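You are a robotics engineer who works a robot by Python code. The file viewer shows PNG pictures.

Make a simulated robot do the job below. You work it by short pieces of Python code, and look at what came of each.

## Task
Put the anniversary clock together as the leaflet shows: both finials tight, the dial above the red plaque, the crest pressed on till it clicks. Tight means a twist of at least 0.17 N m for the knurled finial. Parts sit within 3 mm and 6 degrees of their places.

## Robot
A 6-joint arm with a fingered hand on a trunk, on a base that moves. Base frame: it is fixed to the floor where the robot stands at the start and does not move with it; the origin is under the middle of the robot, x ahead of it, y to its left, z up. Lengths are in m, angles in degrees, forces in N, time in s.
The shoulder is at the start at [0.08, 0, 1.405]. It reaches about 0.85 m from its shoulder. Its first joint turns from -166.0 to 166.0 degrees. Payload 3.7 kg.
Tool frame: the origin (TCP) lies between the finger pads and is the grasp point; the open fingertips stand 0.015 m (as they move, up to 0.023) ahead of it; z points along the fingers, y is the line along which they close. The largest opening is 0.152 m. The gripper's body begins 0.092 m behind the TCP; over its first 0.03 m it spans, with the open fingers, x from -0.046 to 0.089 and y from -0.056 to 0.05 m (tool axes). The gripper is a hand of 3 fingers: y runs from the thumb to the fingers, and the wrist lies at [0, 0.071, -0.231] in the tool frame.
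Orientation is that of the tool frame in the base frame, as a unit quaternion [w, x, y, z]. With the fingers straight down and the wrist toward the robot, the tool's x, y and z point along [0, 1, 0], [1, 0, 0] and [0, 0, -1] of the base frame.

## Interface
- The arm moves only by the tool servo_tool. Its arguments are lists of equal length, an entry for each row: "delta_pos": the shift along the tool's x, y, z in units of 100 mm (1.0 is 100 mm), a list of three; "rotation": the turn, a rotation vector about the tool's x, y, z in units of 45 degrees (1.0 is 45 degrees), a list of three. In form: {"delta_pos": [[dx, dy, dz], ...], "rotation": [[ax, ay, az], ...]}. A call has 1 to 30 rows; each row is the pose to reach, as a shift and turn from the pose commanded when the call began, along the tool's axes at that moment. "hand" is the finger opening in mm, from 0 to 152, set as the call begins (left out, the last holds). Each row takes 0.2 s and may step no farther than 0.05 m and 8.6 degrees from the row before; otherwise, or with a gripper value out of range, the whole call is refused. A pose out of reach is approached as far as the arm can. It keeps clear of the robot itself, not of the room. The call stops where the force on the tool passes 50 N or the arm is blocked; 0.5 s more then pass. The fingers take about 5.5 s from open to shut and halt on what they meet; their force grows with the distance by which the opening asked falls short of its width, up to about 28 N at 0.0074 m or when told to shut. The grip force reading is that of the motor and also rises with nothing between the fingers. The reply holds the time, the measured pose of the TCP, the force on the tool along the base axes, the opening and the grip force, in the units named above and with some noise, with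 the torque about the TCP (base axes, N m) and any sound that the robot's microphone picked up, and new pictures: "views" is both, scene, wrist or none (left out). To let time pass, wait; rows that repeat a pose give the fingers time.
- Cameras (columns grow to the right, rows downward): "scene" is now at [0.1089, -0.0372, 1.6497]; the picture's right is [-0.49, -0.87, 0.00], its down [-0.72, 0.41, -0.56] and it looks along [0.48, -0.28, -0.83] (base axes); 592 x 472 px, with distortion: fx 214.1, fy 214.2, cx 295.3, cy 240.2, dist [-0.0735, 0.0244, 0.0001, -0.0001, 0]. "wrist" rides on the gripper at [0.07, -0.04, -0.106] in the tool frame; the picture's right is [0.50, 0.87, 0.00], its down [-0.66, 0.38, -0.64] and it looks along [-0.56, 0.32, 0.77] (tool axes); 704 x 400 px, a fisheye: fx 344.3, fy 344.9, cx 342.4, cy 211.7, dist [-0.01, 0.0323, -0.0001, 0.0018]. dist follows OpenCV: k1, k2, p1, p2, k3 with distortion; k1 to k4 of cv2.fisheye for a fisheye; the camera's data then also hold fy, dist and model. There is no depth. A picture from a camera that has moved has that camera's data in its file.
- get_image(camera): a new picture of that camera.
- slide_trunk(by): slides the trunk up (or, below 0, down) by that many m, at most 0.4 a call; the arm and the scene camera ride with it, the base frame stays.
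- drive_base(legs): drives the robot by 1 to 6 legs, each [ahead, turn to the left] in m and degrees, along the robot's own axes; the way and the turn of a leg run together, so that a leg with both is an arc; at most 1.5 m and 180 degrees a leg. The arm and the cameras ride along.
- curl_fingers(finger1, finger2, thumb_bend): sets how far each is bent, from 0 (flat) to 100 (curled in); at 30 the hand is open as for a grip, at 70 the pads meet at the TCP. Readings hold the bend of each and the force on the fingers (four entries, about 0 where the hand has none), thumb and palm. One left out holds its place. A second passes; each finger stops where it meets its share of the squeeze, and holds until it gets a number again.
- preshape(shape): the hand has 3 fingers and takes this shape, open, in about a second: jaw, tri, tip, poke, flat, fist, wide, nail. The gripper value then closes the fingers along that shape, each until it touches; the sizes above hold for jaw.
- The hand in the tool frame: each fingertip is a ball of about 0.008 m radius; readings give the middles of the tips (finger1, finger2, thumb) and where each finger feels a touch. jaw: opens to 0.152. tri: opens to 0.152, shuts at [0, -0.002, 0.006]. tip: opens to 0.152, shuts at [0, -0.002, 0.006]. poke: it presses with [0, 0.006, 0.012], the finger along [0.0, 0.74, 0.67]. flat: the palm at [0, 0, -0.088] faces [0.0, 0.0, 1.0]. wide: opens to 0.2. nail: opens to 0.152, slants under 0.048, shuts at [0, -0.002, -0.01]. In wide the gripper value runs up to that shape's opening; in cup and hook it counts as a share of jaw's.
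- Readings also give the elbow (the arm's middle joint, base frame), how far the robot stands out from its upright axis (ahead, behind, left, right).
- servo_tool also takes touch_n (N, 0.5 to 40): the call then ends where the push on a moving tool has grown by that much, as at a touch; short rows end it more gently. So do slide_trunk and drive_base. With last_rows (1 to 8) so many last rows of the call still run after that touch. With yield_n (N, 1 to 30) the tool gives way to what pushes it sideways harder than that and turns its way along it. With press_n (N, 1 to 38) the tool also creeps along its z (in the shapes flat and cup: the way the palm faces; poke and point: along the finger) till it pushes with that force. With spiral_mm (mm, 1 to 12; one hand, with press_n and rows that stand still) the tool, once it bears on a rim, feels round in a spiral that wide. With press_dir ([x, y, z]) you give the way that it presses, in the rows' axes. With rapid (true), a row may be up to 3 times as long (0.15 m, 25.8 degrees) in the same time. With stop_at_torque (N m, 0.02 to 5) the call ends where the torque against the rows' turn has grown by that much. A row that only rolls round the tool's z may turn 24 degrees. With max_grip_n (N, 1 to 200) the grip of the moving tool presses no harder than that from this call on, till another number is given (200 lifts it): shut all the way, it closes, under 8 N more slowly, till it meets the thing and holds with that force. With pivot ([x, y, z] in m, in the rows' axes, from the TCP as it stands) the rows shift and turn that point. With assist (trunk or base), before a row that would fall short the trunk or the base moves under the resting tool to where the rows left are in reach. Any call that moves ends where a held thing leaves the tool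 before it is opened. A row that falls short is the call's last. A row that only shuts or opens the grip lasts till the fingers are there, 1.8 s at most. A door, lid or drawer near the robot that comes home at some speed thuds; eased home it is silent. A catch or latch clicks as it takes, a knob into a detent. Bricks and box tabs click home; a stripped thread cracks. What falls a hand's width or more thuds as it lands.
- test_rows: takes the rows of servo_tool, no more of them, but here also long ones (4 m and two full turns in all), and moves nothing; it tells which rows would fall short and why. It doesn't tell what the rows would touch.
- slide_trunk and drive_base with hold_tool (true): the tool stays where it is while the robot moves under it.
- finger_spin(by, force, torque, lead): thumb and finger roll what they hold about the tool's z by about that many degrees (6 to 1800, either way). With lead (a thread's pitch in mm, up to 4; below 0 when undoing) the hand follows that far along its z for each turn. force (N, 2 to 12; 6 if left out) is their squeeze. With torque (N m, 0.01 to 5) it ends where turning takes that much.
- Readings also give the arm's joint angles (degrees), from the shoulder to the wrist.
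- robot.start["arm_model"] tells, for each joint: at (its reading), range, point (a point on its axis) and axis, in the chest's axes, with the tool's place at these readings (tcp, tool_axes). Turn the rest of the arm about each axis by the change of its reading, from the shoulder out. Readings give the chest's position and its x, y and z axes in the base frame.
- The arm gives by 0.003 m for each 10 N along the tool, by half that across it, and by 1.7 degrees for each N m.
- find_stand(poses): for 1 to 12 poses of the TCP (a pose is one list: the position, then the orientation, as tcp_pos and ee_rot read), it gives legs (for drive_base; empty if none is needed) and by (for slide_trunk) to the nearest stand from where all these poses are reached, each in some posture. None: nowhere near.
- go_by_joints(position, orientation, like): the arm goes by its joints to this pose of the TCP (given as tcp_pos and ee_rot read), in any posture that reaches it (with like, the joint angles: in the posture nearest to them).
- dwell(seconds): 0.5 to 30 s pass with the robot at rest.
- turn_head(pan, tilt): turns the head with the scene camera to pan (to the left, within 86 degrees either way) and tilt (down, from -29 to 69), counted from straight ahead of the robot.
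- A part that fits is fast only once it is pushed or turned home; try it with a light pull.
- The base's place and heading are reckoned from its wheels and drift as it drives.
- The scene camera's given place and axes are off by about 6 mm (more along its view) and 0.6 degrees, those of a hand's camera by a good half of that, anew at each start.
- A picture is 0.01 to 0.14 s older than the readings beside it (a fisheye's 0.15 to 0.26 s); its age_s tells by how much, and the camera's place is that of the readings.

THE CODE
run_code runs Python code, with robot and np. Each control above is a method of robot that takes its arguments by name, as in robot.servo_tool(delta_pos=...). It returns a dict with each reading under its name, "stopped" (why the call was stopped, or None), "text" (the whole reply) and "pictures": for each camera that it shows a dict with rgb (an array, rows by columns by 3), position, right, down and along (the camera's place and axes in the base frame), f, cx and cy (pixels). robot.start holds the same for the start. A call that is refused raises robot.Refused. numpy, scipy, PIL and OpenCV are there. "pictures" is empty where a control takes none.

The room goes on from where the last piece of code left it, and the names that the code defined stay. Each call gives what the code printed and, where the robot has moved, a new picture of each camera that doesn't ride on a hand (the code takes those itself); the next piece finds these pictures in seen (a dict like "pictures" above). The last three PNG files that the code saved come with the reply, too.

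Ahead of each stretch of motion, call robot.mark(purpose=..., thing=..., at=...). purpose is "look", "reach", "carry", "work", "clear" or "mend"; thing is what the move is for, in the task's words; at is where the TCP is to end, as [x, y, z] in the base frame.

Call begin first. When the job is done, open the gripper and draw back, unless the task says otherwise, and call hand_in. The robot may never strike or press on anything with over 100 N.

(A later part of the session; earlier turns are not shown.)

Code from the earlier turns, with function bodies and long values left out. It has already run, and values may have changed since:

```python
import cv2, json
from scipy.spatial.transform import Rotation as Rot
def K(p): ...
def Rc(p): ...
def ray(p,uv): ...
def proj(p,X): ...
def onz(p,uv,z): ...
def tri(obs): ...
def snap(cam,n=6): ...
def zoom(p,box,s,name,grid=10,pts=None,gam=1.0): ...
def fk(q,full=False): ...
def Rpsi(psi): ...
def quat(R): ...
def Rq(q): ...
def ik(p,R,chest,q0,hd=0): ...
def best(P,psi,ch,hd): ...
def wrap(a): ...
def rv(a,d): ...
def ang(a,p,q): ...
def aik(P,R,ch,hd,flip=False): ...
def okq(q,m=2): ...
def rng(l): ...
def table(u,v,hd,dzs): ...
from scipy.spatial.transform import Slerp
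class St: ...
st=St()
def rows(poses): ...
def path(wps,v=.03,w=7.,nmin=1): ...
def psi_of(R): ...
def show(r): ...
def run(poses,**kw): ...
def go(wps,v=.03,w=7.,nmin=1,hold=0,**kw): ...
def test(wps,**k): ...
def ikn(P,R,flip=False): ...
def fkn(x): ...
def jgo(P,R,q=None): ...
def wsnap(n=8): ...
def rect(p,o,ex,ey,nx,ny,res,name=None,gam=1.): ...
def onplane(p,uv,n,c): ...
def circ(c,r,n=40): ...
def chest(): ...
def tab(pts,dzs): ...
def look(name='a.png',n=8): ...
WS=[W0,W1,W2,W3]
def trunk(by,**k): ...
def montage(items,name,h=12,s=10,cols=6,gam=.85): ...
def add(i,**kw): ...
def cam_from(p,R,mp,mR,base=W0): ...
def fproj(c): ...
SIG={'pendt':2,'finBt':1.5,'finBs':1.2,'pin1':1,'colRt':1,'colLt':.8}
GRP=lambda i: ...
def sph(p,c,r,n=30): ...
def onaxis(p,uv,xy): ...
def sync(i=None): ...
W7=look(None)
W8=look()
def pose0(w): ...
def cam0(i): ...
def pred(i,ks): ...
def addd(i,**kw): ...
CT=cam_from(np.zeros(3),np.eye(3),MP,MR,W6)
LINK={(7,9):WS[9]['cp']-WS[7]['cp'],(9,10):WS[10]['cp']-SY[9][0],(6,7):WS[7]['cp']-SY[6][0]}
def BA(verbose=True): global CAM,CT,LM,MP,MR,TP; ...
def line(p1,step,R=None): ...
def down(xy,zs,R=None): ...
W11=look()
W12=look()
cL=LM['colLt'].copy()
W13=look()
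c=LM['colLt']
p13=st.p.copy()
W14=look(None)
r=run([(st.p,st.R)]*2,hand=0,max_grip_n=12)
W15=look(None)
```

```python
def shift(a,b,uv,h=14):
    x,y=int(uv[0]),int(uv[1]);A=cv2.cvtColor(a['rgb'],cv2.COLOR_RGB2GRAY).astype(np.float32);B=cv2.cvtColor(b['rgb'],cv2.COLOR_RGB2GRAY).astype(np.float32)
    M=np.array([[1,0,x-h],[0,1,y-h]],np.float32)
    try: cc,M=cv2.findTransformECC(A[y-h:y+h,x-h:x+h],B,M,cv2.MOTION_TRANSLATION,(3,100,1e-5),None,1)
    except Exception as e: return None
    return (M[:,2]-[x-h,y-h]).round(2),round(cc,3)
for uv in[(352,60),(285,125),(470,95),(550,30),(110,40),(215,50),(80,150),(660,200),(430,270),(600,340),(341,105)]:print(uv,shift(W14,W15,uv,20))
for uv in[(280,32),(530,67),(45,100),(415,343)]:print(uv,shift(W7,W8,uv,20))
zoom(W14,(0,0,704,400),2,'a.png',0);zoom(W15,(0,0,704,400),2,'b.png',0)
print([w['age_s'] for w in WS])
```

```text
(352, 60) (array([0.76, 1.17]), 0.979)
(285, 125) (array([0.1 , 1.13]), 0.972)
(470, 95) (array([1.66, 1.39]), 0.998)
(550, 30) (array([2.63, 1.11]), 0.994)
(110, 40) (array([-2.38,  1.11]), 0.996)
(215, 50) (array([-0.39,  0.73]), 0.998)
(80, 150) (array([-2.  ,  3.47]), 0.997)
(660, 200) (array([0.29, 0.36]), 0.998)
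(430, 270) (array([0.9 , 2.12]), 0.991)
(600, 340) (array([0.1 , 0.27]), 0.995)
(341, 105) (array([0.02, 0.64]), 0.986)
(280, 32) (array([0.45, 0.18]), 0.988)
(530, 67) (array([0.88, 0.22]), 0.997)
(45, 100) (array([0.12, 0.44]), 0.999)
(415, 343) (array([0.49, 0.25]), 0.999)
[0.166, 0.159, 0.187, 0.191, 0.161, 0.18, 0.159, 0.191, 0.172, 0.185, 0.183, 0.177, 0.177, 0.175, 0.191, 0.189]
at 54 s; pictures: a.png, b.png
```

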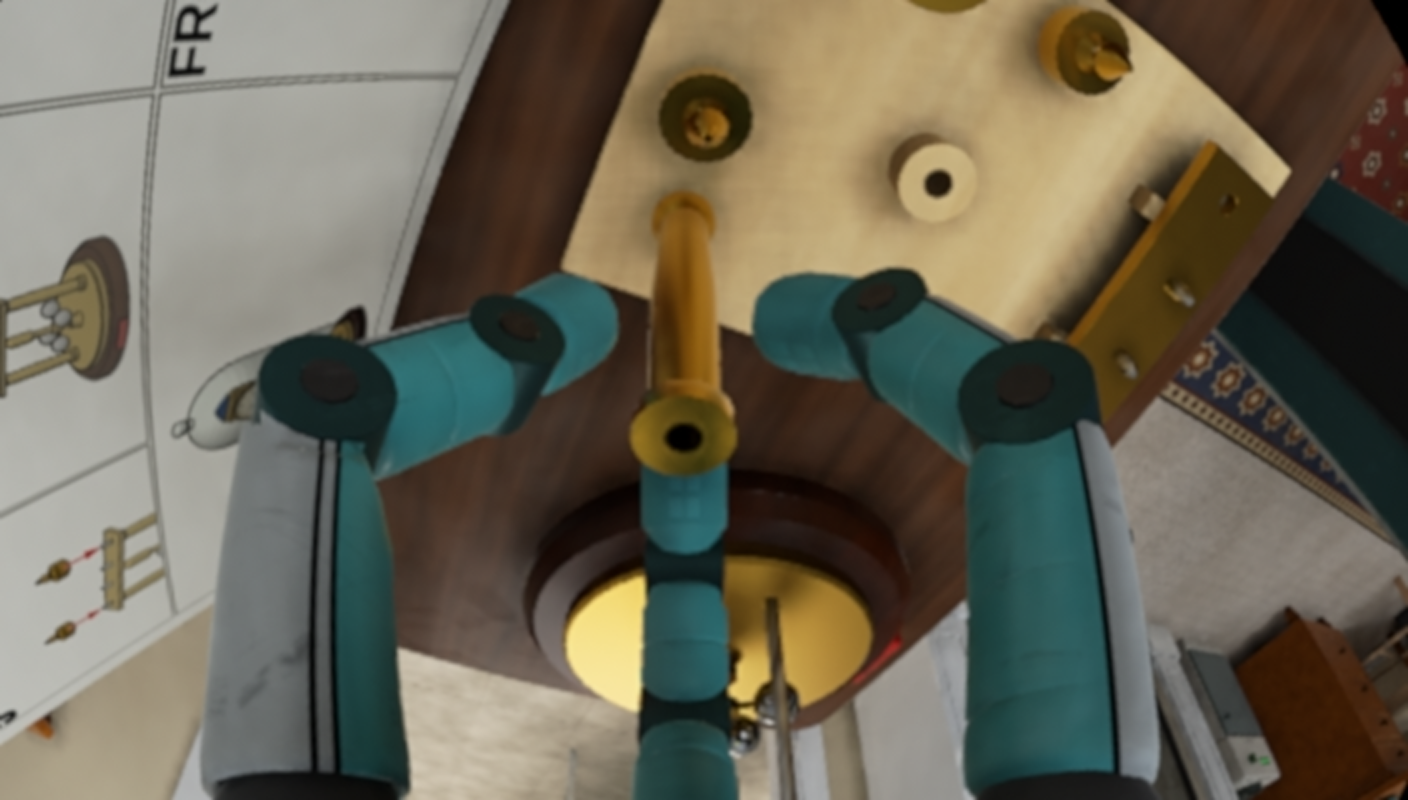

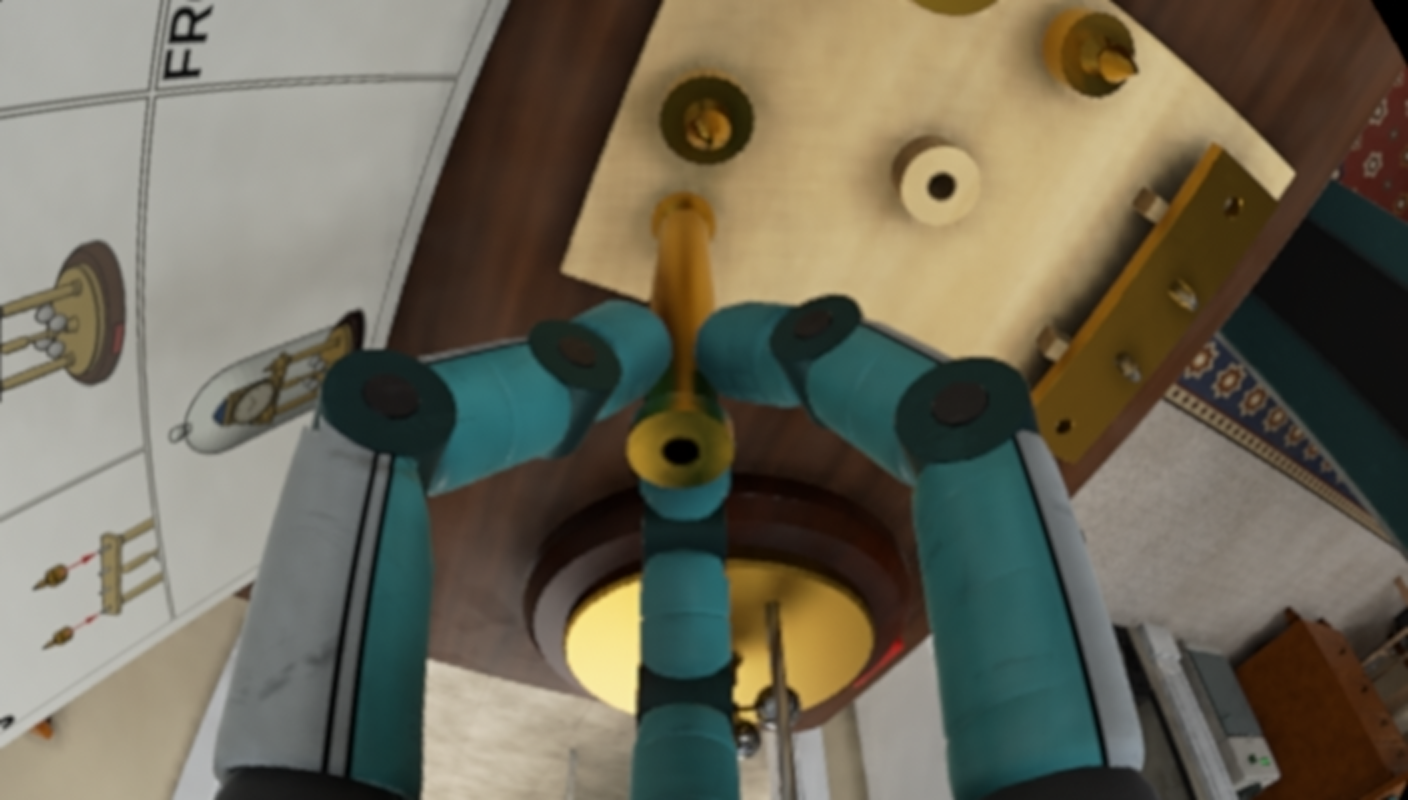

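```python
LINK.pop((13,14));LINK[(13,15)]=W15['cp']-p13+[0,0,-.001]
rL=LM['rodLt'].copy();rR=LM['rodRt'].copy()
robot.mark(purpose='carry',thing='column',at=[rL[0],rL[1],.899])
p=st.p.copy()
def pathfrom(pre,wps,**k):
    p,R=st.p,st.R;st.p,st.R=pre[-1]
    try: return pre+path(wps,**k)
    finally: st.p,st.R=p,R
def ease(ps):
    (a,Ra),(b,Rb)=ps[-2],ps[-1]
    return ps[:-1]+[(a+(b-a)*.85,Slerp([0,1],Rot.from_matrix([Ra,Rb]))(.85).as_matrix()),ps[-1],ps[-1]]
def safe(ps,**k):
    t=robot.test_rows(**rows(ps))['text']
    if 'every row is in reach' not in t: print(t);raise Exception('short')
    return run(ps,**k)
ps=pathfrom(down(p,[.878,.884,.894,.908]),[([p[0],p[1]+.002,.94],150),([p[0],p[1]+.05,1.015],150),([.621,-.08,1.052],150),([rL[0],rL[1],1.048],150)],v=.03)
r=safe(ease(ps));W16=look()
zoom(W16,(280,30,400,250),5,'b.png')
montage(pred(15,'rodRb trayBL phole pin1')+pred(16,'rodRt rodRb rodLt rodLb'),'c.png')
```

```text
t 58.8 stop: None tcp [0.6227, 0.0169, 1.0454] psi 150.2 tilt [ 0.17 -0.3 ] F [0.0, 0.1, -0.3] T [-0.01, 0.02, -0.02] w 0.0099 g 11.6 q [-56.8, 50.5, 0.0, 69.8, -32.4, -94.1, -134.6] chest [0.0147, -0.1353, 1.3651] {'touch': [[0.005, 0.0038, 0.0065], [-0.0073, 0.0045, 0.0059], [-0.0007, -0.0076, 0.0047]], "joints allow a turn about the tool's z of": [60.0, -40.0]}
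W 16 cam-tcp [ 0.0708 -0.0397 -0.1066] cam-cmd [ 0.0701 -0.0396 -0.1044] tcp-cmd [ 0.0004  0.0001 -0.0026] tips [[0.0103, 0.0058, 0.0065], [-0.0125, 0.0071, 0.0062], [0.0001, -0.0135, 0.0049]]
at 59 s; pictures: scene, a.png, b.png, c.png
```

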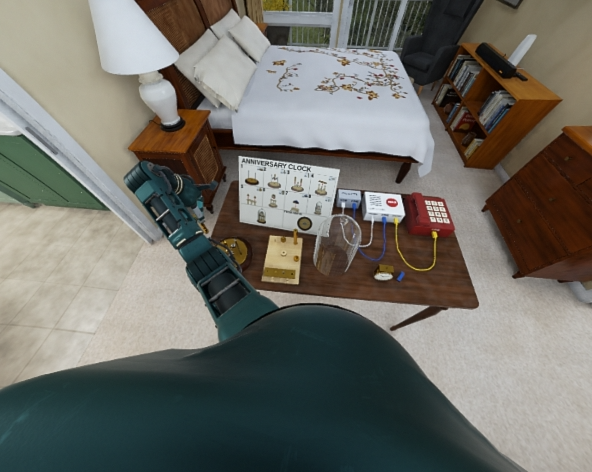

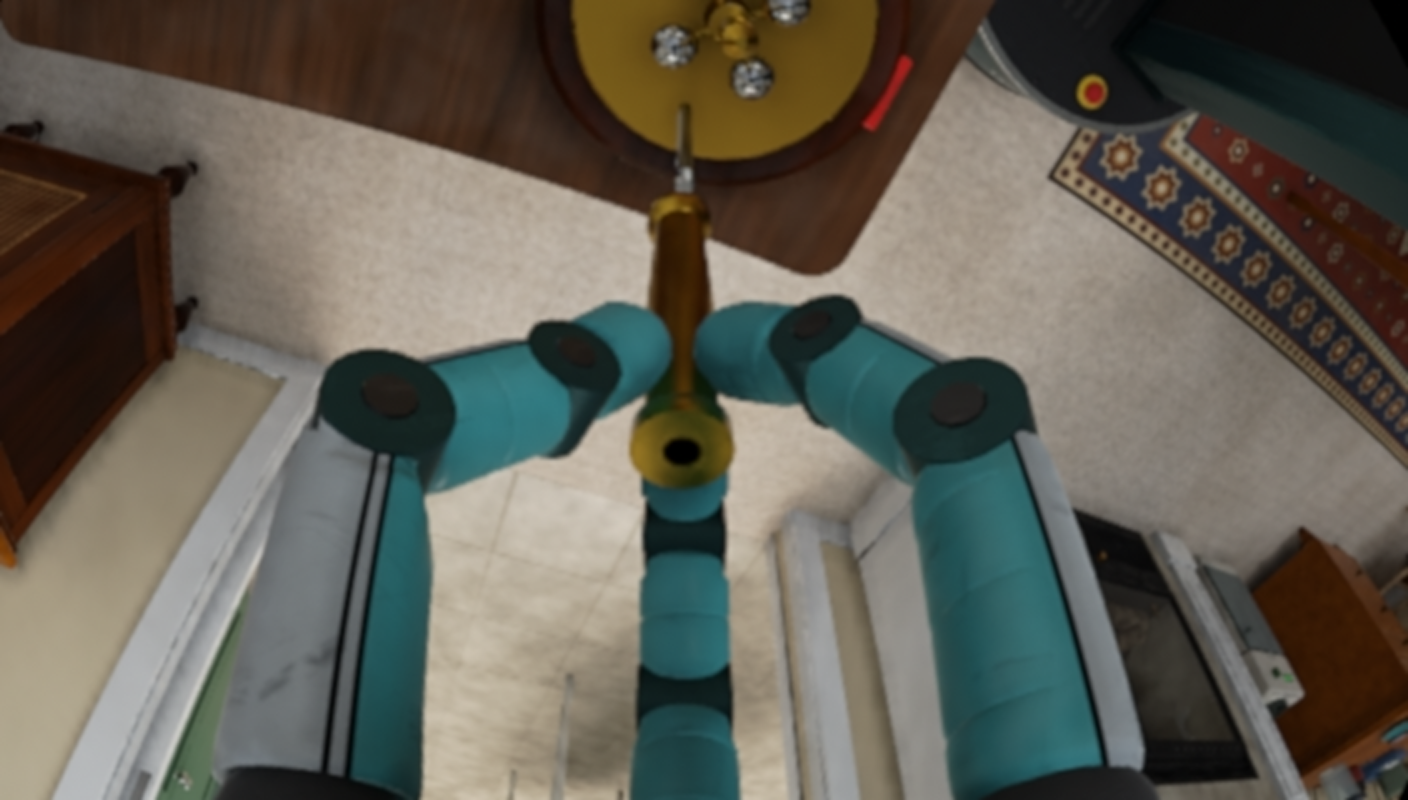

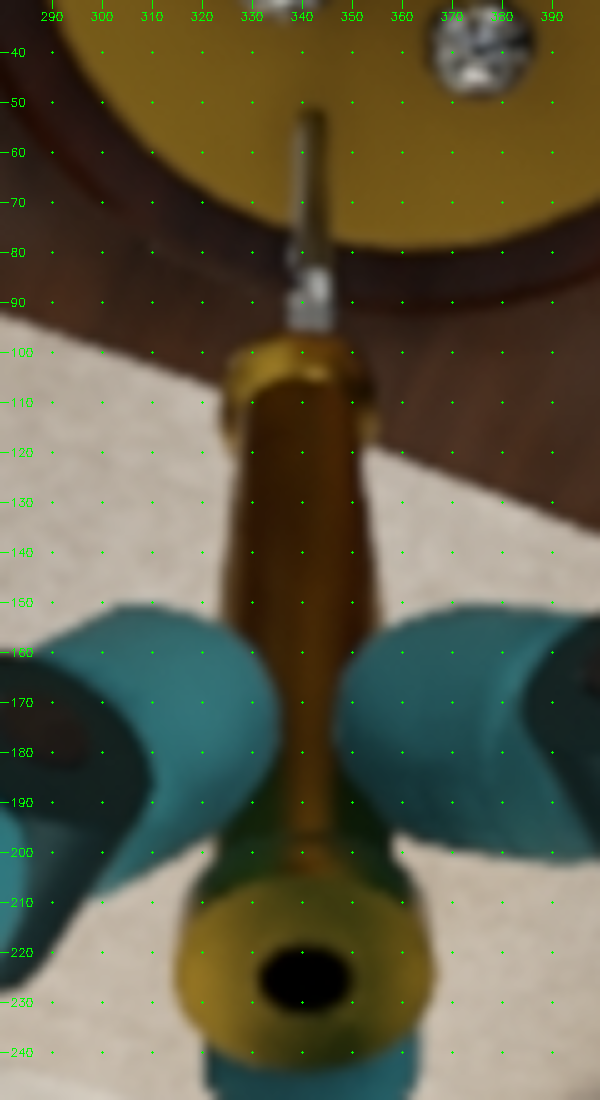

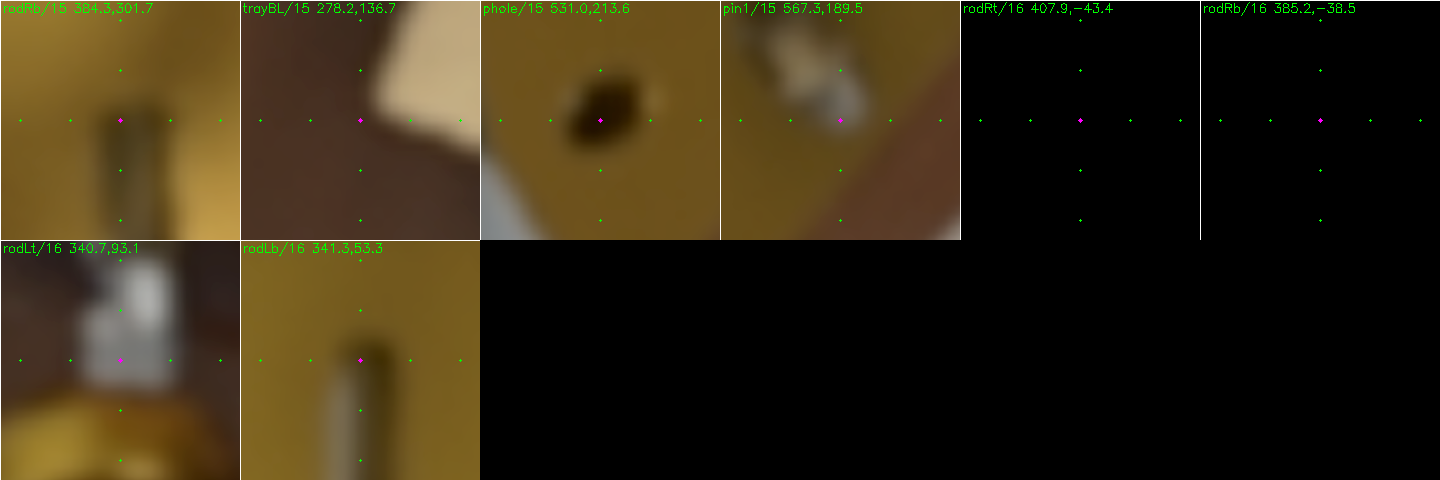

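```python
addd(15,rodRb=(1.3,0),trayBL=(1,-1.1),phole=(.9,-.4),pin1=(.2,-1.3));addd(16,rodLt=(.8,.3),rodLb=(.5,.3));add(15,finBs=(353.2,60.2))
LINK[(15,16)]=W16['cp']-W15['cp']
BA('colLt rodLt rodRt trayBL phole finBs')
RAD=np.array([-.866,.5,0])
def intool(i,X): return TP[i][1].T@(np.array(X)-TP[i][0])
c=LM['colLt'];f15=intool(15,[c[0],c[1],c[2]-.1]);print('foot stand',f15,'edge pred',proj(CT,f15-.0095*RAD),'top pred',proj(CT,intool(15,c)))
print(shift(W15,W16,(341,225),20))
foot=onz(CT,(339.6,96.8),f15[2])+.0095*RAD;top=onz(CT,(340.7,225.4),f15[2]-.1);print(foot,top,np.degrees((foot-top)/.1))
print('rod top in tool',intool(16,LM['rodLt']),intool(16,LM['rodLb']))
montage([('15',W15,(341.4,106)),('16',W16,(339.6,106))],'a.png',h=22,s=14,cols=2,gam=.7)
```

```text
rms px 0.26 mount [ 0.07   -0.0404 -0.1054] sd mm [0.5 0.5 2. ] rot [-0.02 -0.23  0.1 ]
bad [('rodRb', 9, array([ 1.3, -0.3]))]
 v 13 [ 0.621  -0.2307  0.9185] dp [-0.  -0.3  1.1] dr [ 0.1   0.07 -0.01] tilt [-0.03 -0.11] psi 150.17 p-cmd [-0.1  0.2  0.5]
 v 15 [ 0.6198 -0.2302  0.8736] dp [ 0.3  0.6 -0.9] dr [ 0.05 -0.03 -0.04] tilt [ 0.15 -0.2 ] psi 150.15 p-cmd [ 0.1 -0.2 -0.4]
 v 16 [0.6221 0.0168 1.0467] dp [ 0.4 -0.3  0.7] dr [-0.01 -0.01 -0.  ] tilt [ 0.19 -0.26] psi 150.19 p-cmd [-0.2 -0.  -1.3]
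  rodLt [0.6224 0.0168 0.9304] [0.5 0.5 2. ]
  rodRt [ 0.583  -0.0751  0.9304] [0.4 0.4 2. ]
  colLt [ 0.6197 -0.2305  0.8882] [0.5 0.6 2.1]
  finBs [ 0.6139 -0.2652  0.8023] [0.5 0.5 2.2]
  phole [ 0.4792 -0.1651  0.8046] [0.4 0.5 2.1]
  trayBL [ 0.6588 -0.2139  0.7887] [0.6 0.6 2.2]
foot stand [0.0002 0.0003 0.0854] edge pred [341.8052  95.4472] top pred [341.433 222.056]
(array([0.18, 0.17]), 0.977)
[-0.0012 -0.0004  0.0854] [-0.0012  0.0005 -0.0146] [-0.0285 -0.4824 57.2958]
rod top in tool [-0.0004  0.0004  0.1163] [-0.0005  0.0009  0.2342]
at 59 s; pictures: a.png
```

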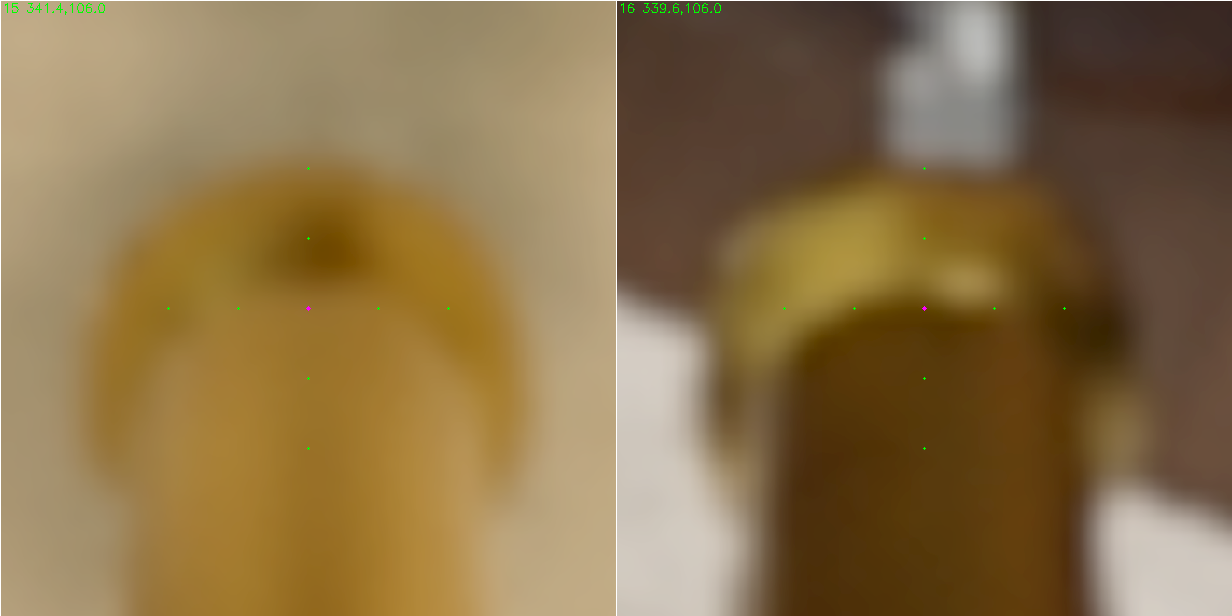

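```python
def level(psi,axis):
    a=np.array(axis)/np.linalg.norm(axis);v=np.cross(a,[0,0,1.])
    return Rpsi(psi)@Rot.from_rotvec(v/max(np.linalg.norm(v),1e-9)*np.arccos(a[2])).as_matrix()
def blend(pts,R1,n=None):
    n=n or len(pts);sl=Slerp([0,1],Rot.from_matrix([st.R,R1]))
    return [(np.array(p,float),sl(min((i+1)/n,1)).as_matrix()) for i,p in enumerate(pts)]
foot=np.array([-.001,-.0004,.0854]);sync(16)
R=level(150,foot-top);T=LM['rodLt']-R@foot;print(T)
dz=[.024,.016,.010,.006,.004,.002,.0005,-.001,-.0025,-.004,-.006,-.009,-.013]
r=run(blend([T+[0,0,d] for d in dz],R,2),touch_n=2.5)
W17=look()
```

```text
[0.6221 0.0156 1.0158]
t 62.5 stop: stopped in row 13: the force on the tool changed by as much as was asked; the commanded pose now lies on the row's line, as far along as the tool got tcp [0.6225, 0.0163, 1.0034] psi 149.7 tilt [-0.33  0.34] F [-0.5, 0.3, 0.8] T [0.04, 0.01, 0.01] w 0.0103 g 11.8 q [-56.4, 47.7, 0.0, 66.0, -31.7, -88.8, -130.8] chest [0.0144, -0.1353, 1.3651] {'touch': [[0.0052, 0.0046, 0.006], [-0.008, 0.0035, 0.0061], [-0.0013, -0.0071, 0.005]], "joints allow a turn about the tool's z of": [50.0, -40.0], 'stopped in row 13': "the force on the tool changed by as much as was asked; the commanded pose now lies on the row's line, as far along as the tool got"}
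W 17 cam-tcp [ 0.0713 -0.0404 -0.1062] cam-cmd [ 0.0713 -0.0404 -0.1062] tcp-cmd [0. 0. 0.] tips [[0.0103, 0.0058, 0.0065], [-0.0125, 0.0071, 0.0062], [0.0001, -0.0135, 0.0049]]
at 63 s; pictures: scene, a.png
```

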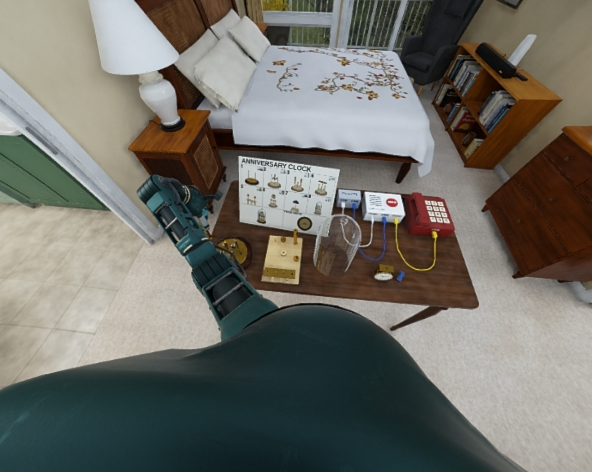

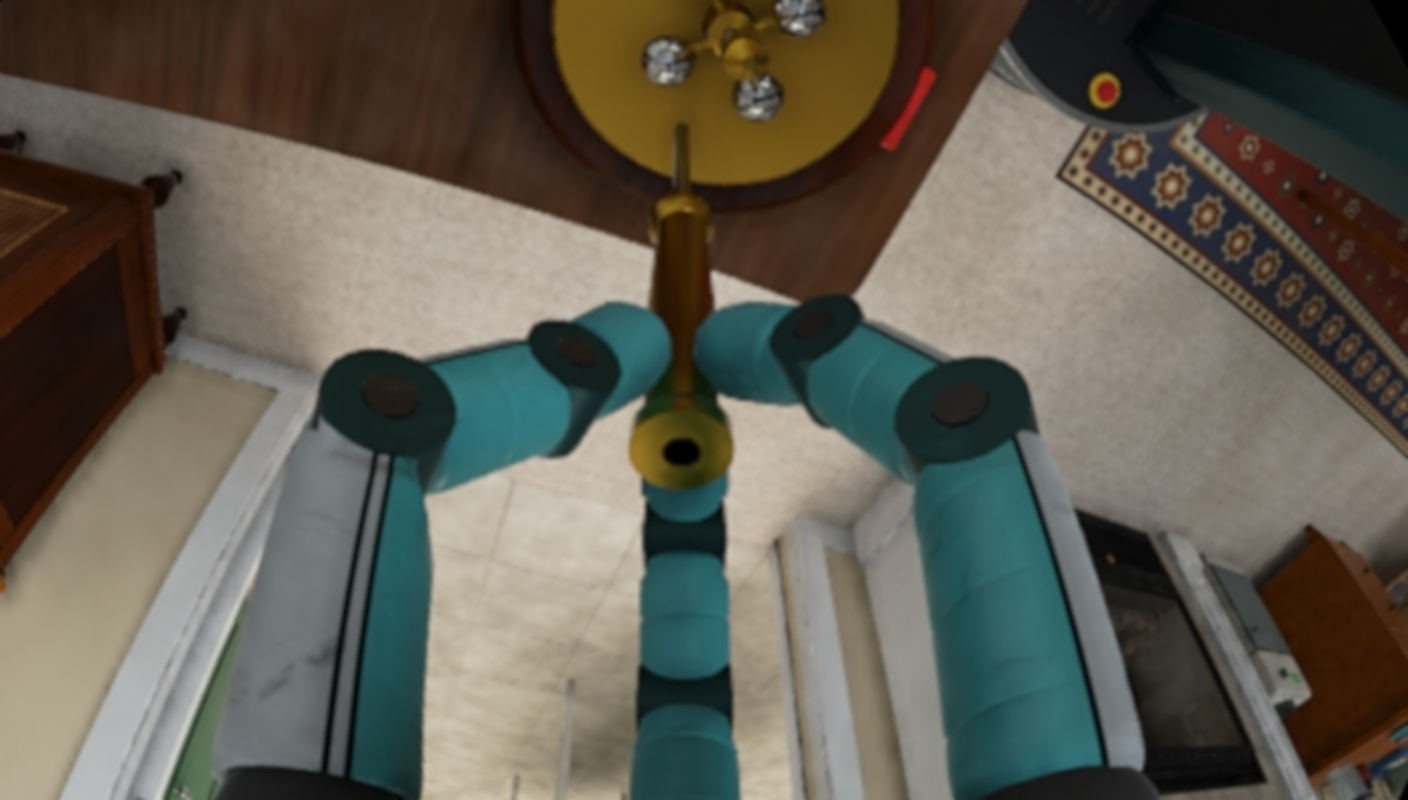

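```python
print(shift(W16,W17,(341,225),20),shift(W16,W17,(340,108),10))
st.p=np.array([T[0],T[1],1.0035]);st.R=R
r=run(down(T+[-.0002,.0002,0],np.arange(1.001,.96,-.004)),touch_n=6)
W18=look();print(shift(W16,W18,(341,225),20),shift(W16,W18,(340,108),10))
```

```text
(array([-0.03,  0.32]), 0.993) (array([1.62, 0.31]), 0.953)
t 63.8 stop: stopped in row 4: the force on the tool changed by as much as was asked; the commanded pose now lies on the row's line, as far along as the tool got tcp [0.6245, 0.0166, 1.0013] psi 149.7 tilt [-0.43  0.28] F [-0.4, -0.1, -2.0] T [0.02, 0.01, 0.0] w 0.0105 g 11.5 q [-56.4, 47.7, 0.0, 65.6, -31.7, -88.5, -130.6] chest [0.017, -0.135, 1.3649] {'touch': [[0.0049, 0.0032, 0.0059], [-0.006, 0.0039, 0.0057], [-0.0003, -0.0073, 0.0048]], "joints allow a turn about the tool's z of": [50.0, -40.0], 'stopped in row 4': "the force on the tool changed by as much as was asked; the commanded pose now lies on the row's line, as far along as the tool got"}
W 18 cam-tcp [ 0.0721 -0.04   -0.1044] cam-cmd [ 0.0721 -0.04   -0.1044] tcp-cmd [0. 0. 0.] tips [[0.0103, 0.0058, 0.0065], [-0.0125, 0.0071, 0.0062], [0.0001, -0.0135, 0.0049]]
(array([-0.3 , -0.14]), 0.988) (array([1.64, 1.31]), 0.971)
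at 64 s; pictures: scene, a.png
```

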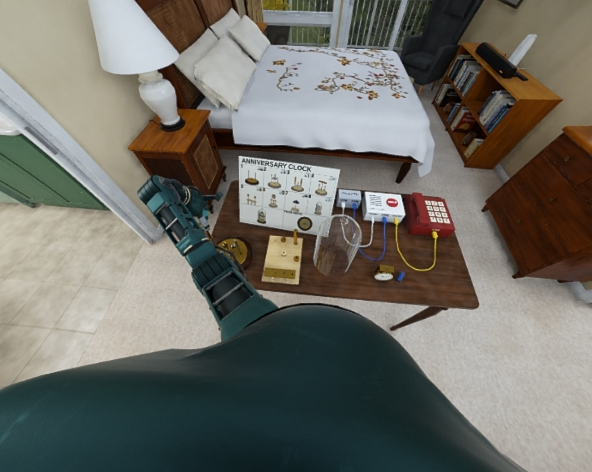

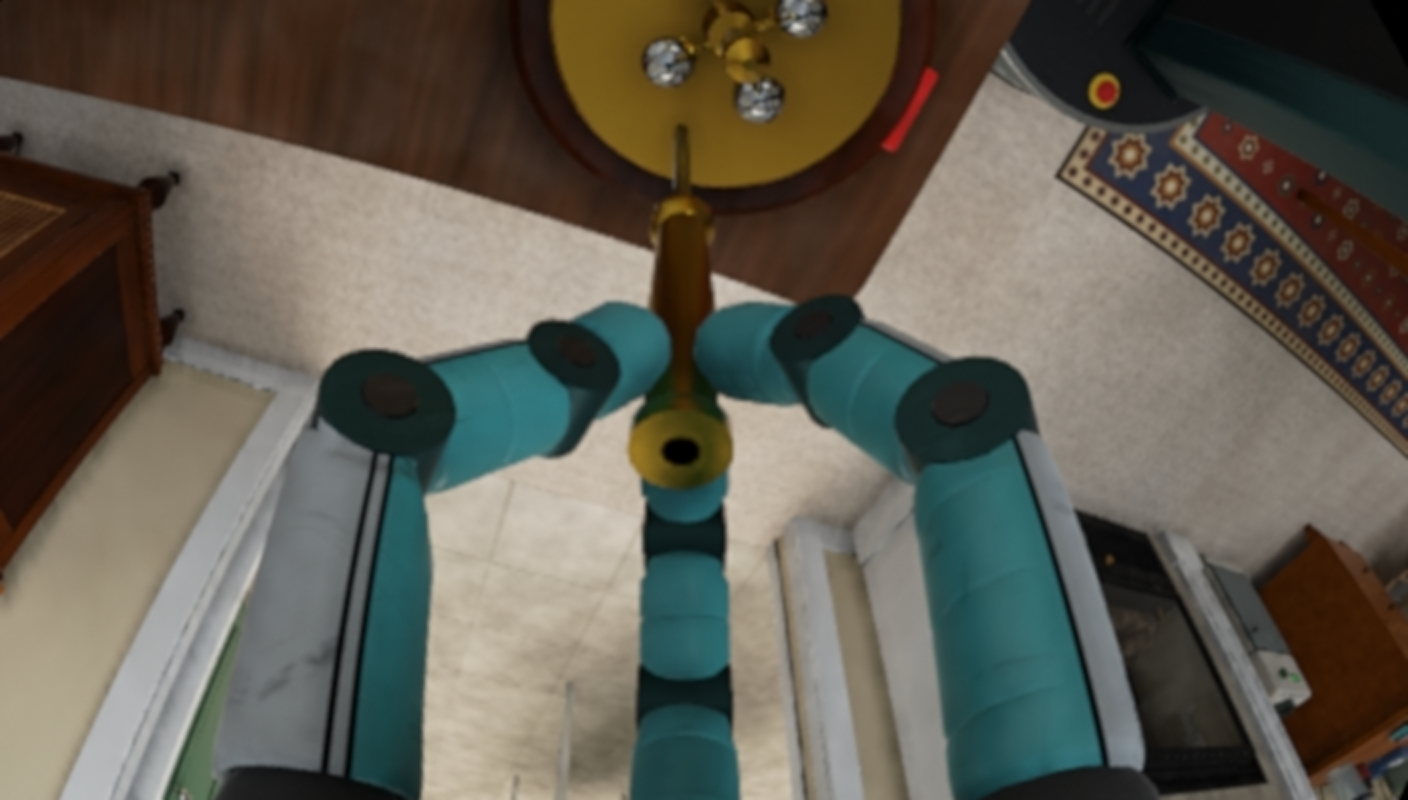

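```python
print(r['text'])
for w in(W16,W17):print(w['r']['robot x, y, heading'],w['r']['chest axes'],w['r']['trunk travel left (down, up)'])
for uv in[(334,31),(379,50),(455,55),(552,46),(575,90),(85,95),(341,68),(460,125)]:print(uv,shift(W17,W18,uv,16))
montage([('16',W16,(341,90)),('17',W17,(341,90)),('18',W18,(341,90))],'a.png',h=40,s=6,cols=3,gam=.7)
montage([('12',W12,(303,112)),('12',W12,(330,64)),('12',W12,(382,91))]+[(str(i),WS[i],uv) for i,uv in[(16,(337,23)),(16,(376,39)),(17,(333.5,30)),(17,(379,49)),(18,(334,31)),(18,(379.5,50))]],'b.png',h=18,s=8,cols=5)
```

```text
time_s: 63.8
tcp_pos: [0.6245, 0.0166, 1.0013]
ee_rot: [-0.002, -0.498, 0.867, 0.004]
contact_force: [-0.4, -0.1, -2.0]
torque: [0.02, 0.01, 0.0]
gripper_width: 0.0105
gripper_force: 11.5
shape: jaw
bend: [69.0, 68.0, 67.0]
finger forces: [11.2, 13.5, 0.1, 0.1, 10.0, 0.0]
fingertips: [[0.0103, 0.0058, 0.0065], [-0.0125, 0.0071, 0.0062], [0.0001, -0.0135, 0.0049]]
touch: [[0.0049, 0.0032, 0.0059], [-0.006, 0.0039, 0.0057], [-0.0003, -0.0073, 0.0048]]
joint angles: [-56.4, 47.7, 0.0, 65.6, -31.7, -88.5, -130.6]
elbow: [0.3335, -0.0555, 1.1576]
joints allow a turn about the tool's z of: [50.0, -40.0]
trunk travel left (down, up): [-0.726, 0.114]
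robot x, y, heading: [0.0163, -0.1345, -30.7]
stands out: [0.506, 0.268, 0.499, 0.304]
chest position: [0.017, -0.135, 1.3649]
chest axes: [[0.8568, -0.5157, -0.0006], [0.5157, 0.8568, -0.0009], [0.001, 0.0005, 1.0]]
head pan, tilt: [14.9, 58.0]
stopped in row 4: the force on the tool changed by as much as was asked; the commanded pose now lies on the row's line, as far along as the tool got
[0.0163, -0.1345, -30.7] [[0.8568, -0.5157, -0.0001], [0.5157, 0.8568, -0.0002], [0.0002, 0.0001, 1.0]] [-0.726, 0.114]
[0.0163, -0.1345, -30.7] [[0.8567, -0.5157, 0.0], [0.5157, 0.8567, -0.0001], [0.0, 0.0001, 1.0]] [-0.726, 0.114]
(334, 31) (array([0.06, 0.3 ]), 0.949)
(379, 50) (array([0.52, 0.72]), 0.919)
(455, 55) (array([ 1.29, -0.12]), 0.995)
(552, 46) (array([-0.17,  0.11]), 0.998)
(575, 90) (array([-0.32,  0.08]), 0.999)
(85, 95) (array([-1.11,  0.61]), 0.997)
(341, 68) (array([-0.05,  0.54]), 0.992)
(460, 125) (array([0.76, 0.8 ]), 0.994)
at 64 s; pictures: a.png, b.png
```

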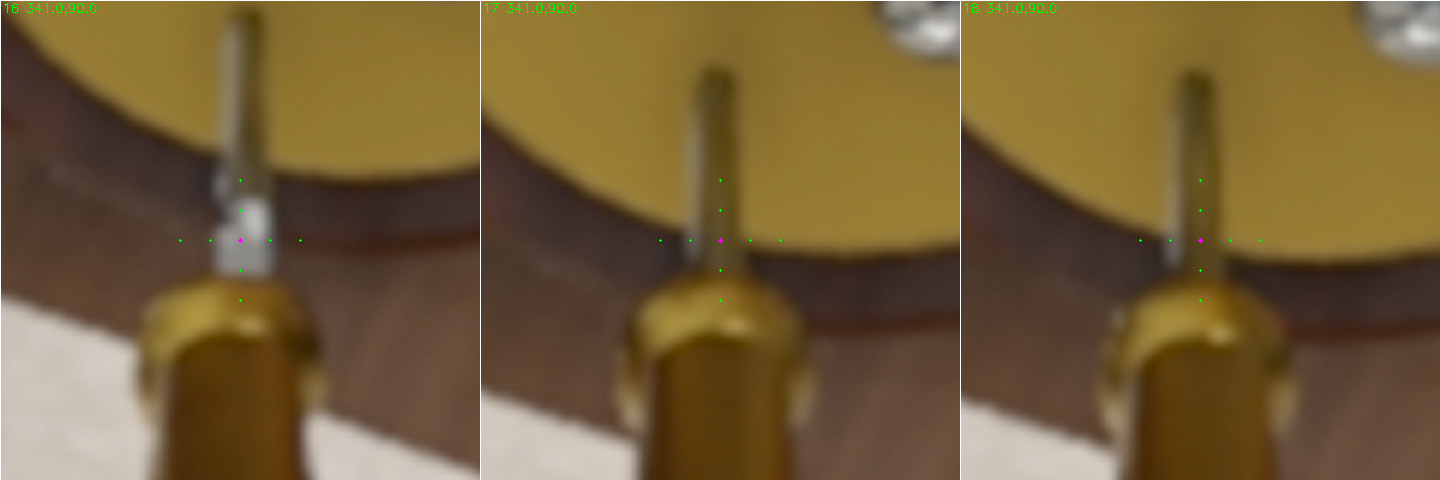

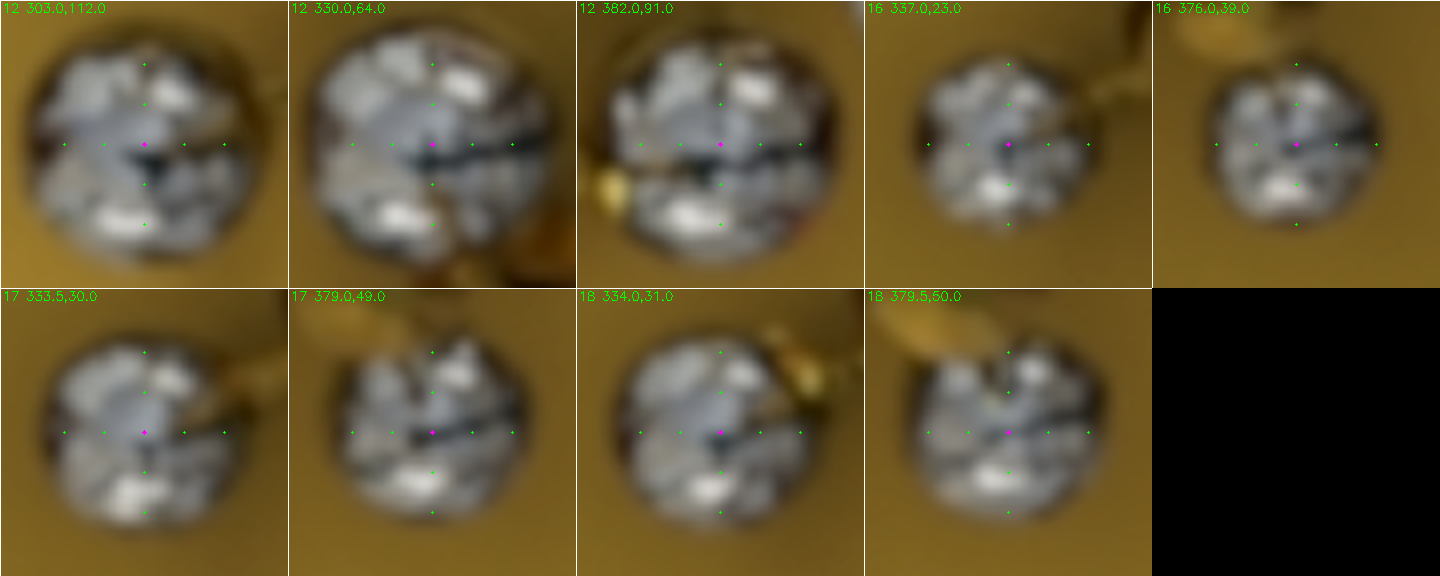

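```python
add(12,pb1=(303.2,112),pb2=(330,64),pb3=(382,91));add(16,pb1=(337,22.7),pb4=(375.7,38.5));add(17,pb1=(333.6,29.3),pb4=(378.7,48.5),rodLb=(340.2,63.6));add(18,pb1=(333.7,30.3),pb4=(379.3,49.5),rodLb=(340.1,64.2))
LINK[(16,17)]=np.array([T[0],T[1],1.0035])-TP[16][0]
BA('pb1 pb4 rodLt rodLb')
for i,f in[(17,(341.2,97.1)),(18,(341.2,98.1))]:
    ft=onz(CT,f,.0854)+.0095*RAD;tp=onz(CT,(340.5,225.4),-.0146)
    print(i,'foot-rod',(TP[i][0]+TP[i][1]@ft-LM['rodLt'])*1000,'orig foot',(TP[i][0]+TP[i][1]@foot-LM['rodLt'])*1000,'top',(TP[i][0]+TP[i][1]@tp-LM['rodLt'])*1000)
zoom(W11,(400,85,480,175),10,'a.png',gam=.7);zoom(W11,(260,280,320,360),10,'b.png',gam=.8,pts=proj(cam_from(np.array([.6036,-.0293,.8915]),TP[10][1],MP,MR),[LM['rodLt']-[0,0,d] for d in(0,.005,.01,.015,.02)]))
```

```text
rms px 0.25 mount [ 0.07   -0.0404 -0.1054] sd mm [0.5 0.5 2. ] rot [-0.02 -0.23  0.09]
bad [('rodRb', 9, array([ 1.3, -0.3]))]
 v 16 [0.6222 0.0169 1.0468] dp [ 0.5 -0.2  0.7] dr [-0.04 -0.04  0.01] tilt [ 0.22 -0.28] psi 150.20 p-cmd [-0.1  0.1 -1.2]
 v 17 [0.6222 0.0159 1.0036] dp [ 0.4 -0.1 -0.1] dr [ 0.03 -0.04  0.  ] tilt [-0.28  0.38] psi 149.68 p-cmd [-0.3 -0.4  0.2]
 v 18 [0.6228 0.0159 1.0009] dp [-0.6 -0.3  0. ] dr [-0.02  0.04 -0.01] tilt [-0.45  0.33] psi 149.72 p-cmd [-1.7 -0.7 -0.4]
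  rodLt [0.6224 0.0168 0.9303] [0.4 0.5 2. ]
  rodLb [0.6223 0.0167 0.8125] [0.5 0.5 2.1]
  pb1 [ 0.6269 -0.0192  0.8427] [0.5 0.7 2.7]
  pb4 [ 0.5948 -0.009   0.8633] [ 1.2  2.3 10.6]
17 foot-rod [ -0.6386   0.6509 -12.1214] orig foot [  0.2061   0.2874 -12.128 ] top [ 0.1006  0.1753 87.8752]
18 foot-rod [ -0.2761   1.2397 -14.8727] orig foot [  0.5657   0.2425 -14.8851] top [ 0.7507  0.2118 85.118 ]
at 64 s; pictures: a.png, b.png
```

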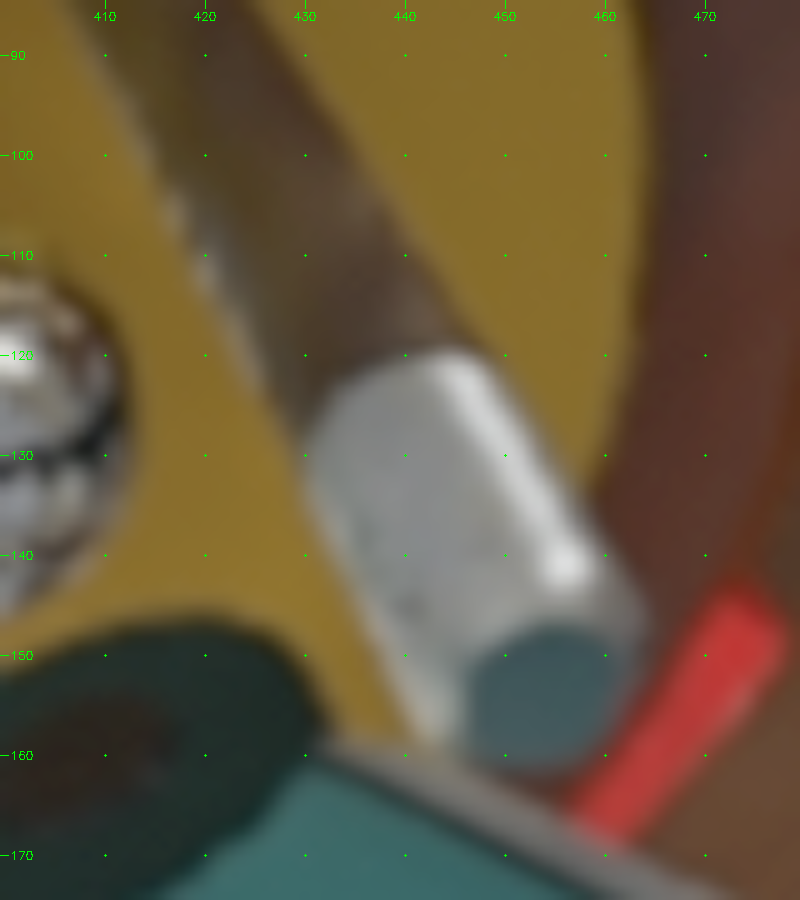

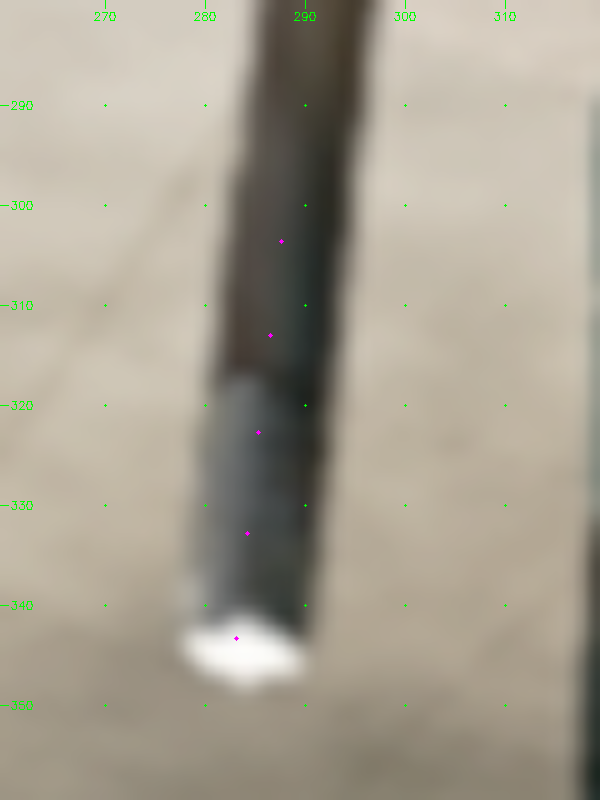

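```python
sync(18)
xy=st.p+[-.0008,.0008,0]
r=run(down(xy,[1.001,1.0,.9985,.997,.9955,.994,.992,.989,.986,.982]),touch_n=7)
W19=look(None);print(shift(W16,W19,(341,225),20),shift(W16,W19,(340,108),10))
montage([('16',W16,(341,90)),('18',W18,(341,90)),('19',W19,(341,90))],'a.png',h=40,s=6,cols=3,gam=.7)
```

```text
t 66.2 stop: None tcp [0.6215, 0.0166, 0.9837] psi 149.7 tilt [-0.33  0.34] F [1.1, -0.3, -1.1] T [-0.01, -0.01, -0.06] w 0.0106 g 12.1 q [-56.5, 46.5, 0.0, 64.0, -31.8, -86.1, -129.1] chest [0.0157, -0.1354, 1.3657] {'touch': [[0.0048, 0.003, 0.006], [-0.0072, 0.0037, 0.0062], [-0.0006, -0.0075, 0.005]], "joints allow a turn about the tool's z of": [50.0, -40.0]}
W 19 cam-tcp [ 0.0704 -0.0413 -0.1059] cam-cmd [ 0.0709 -0.0408 -0.1076] tcp-cmd [-0.0005 -0.0001  0.0017] tips [[0.0103, 0.0058, 0.0065], [-0.0125, 0.0071, 0.0062], [0.0001, -0.0135, 0.0049]]
(array([ 0.02, -0.04]), 0.997) (array([1.06, 0.92]), 0.946)
at 66 s; pictures: scene, a.png
```

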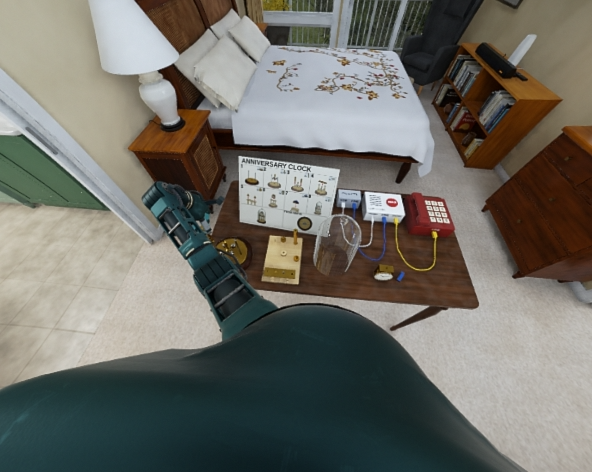

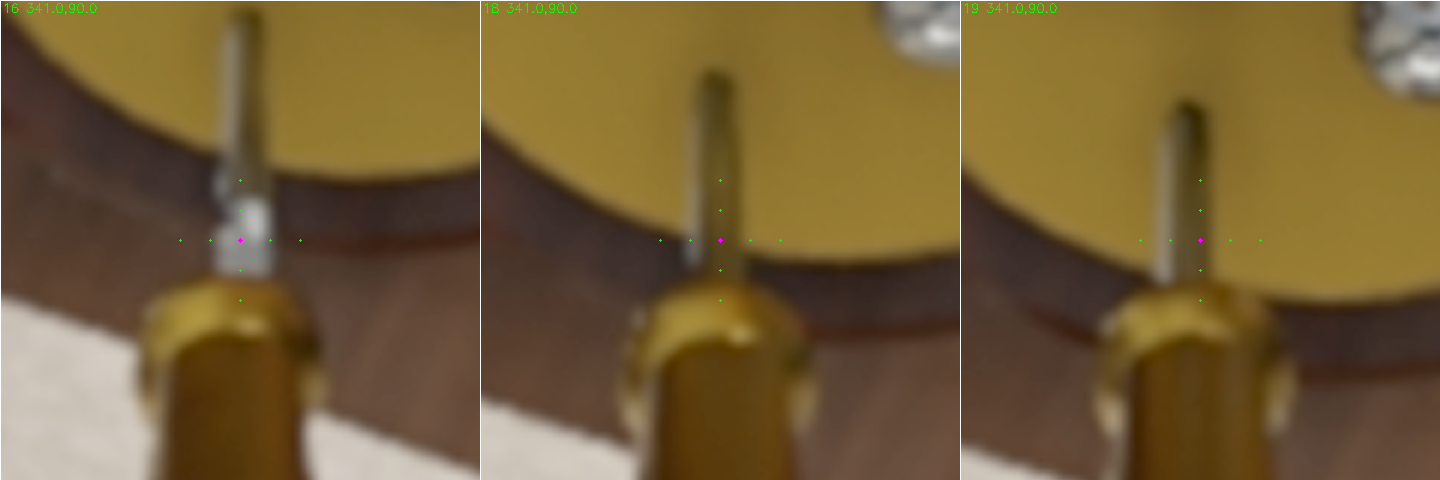

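```python
xy=st.p+[.0005,0,0]
r=run(down(xy,list(np.arange(.977,.906,-.005))+[.904,.902,.9005,.899,.8975,.896,.8945,.893]),touch_n=5)
W20=look();print(shift(W16,W20,(341,225),20))
```

```text
t 71.3 stop: None tcp [0.6219, 0.0176, 0.8965] psi 149.6 tilt [-0.27  0.24] F [0.3, -1.0, 2.6] T [-0.01, 0.02, 0.03] w 0.0112 g 12.4 q [-56.5, 45.2, 0.0, 47.6, -33.8, -71.2, -119.3] chest [0.0144, -0.1364, 1.3662] {'touch': [[0.0049, 0.004, 0.0061], [-0.0069, 0.0031, 0.0059], [-0.0012, -0.0062, 0.0055]], "joints allow a turn about the tool's z of": [20.0, -40.0]}
W 20 cam-tcp [ 0.071  -0.0421 -0.1067] cam-cmd [ 0.0706 -0.0406 -0.1103] tcp-cmd [-0.0006  0.0009  0.0035] tips [[0.0103, 0.0058, 0.0065], [-0.011, 0.0065, 0.0063], [0.0001, -0.0135, 0.0049]]
(array([ 1.15, -0.32]), 0.715)
at 71 s; pictures: scene, a.png
```

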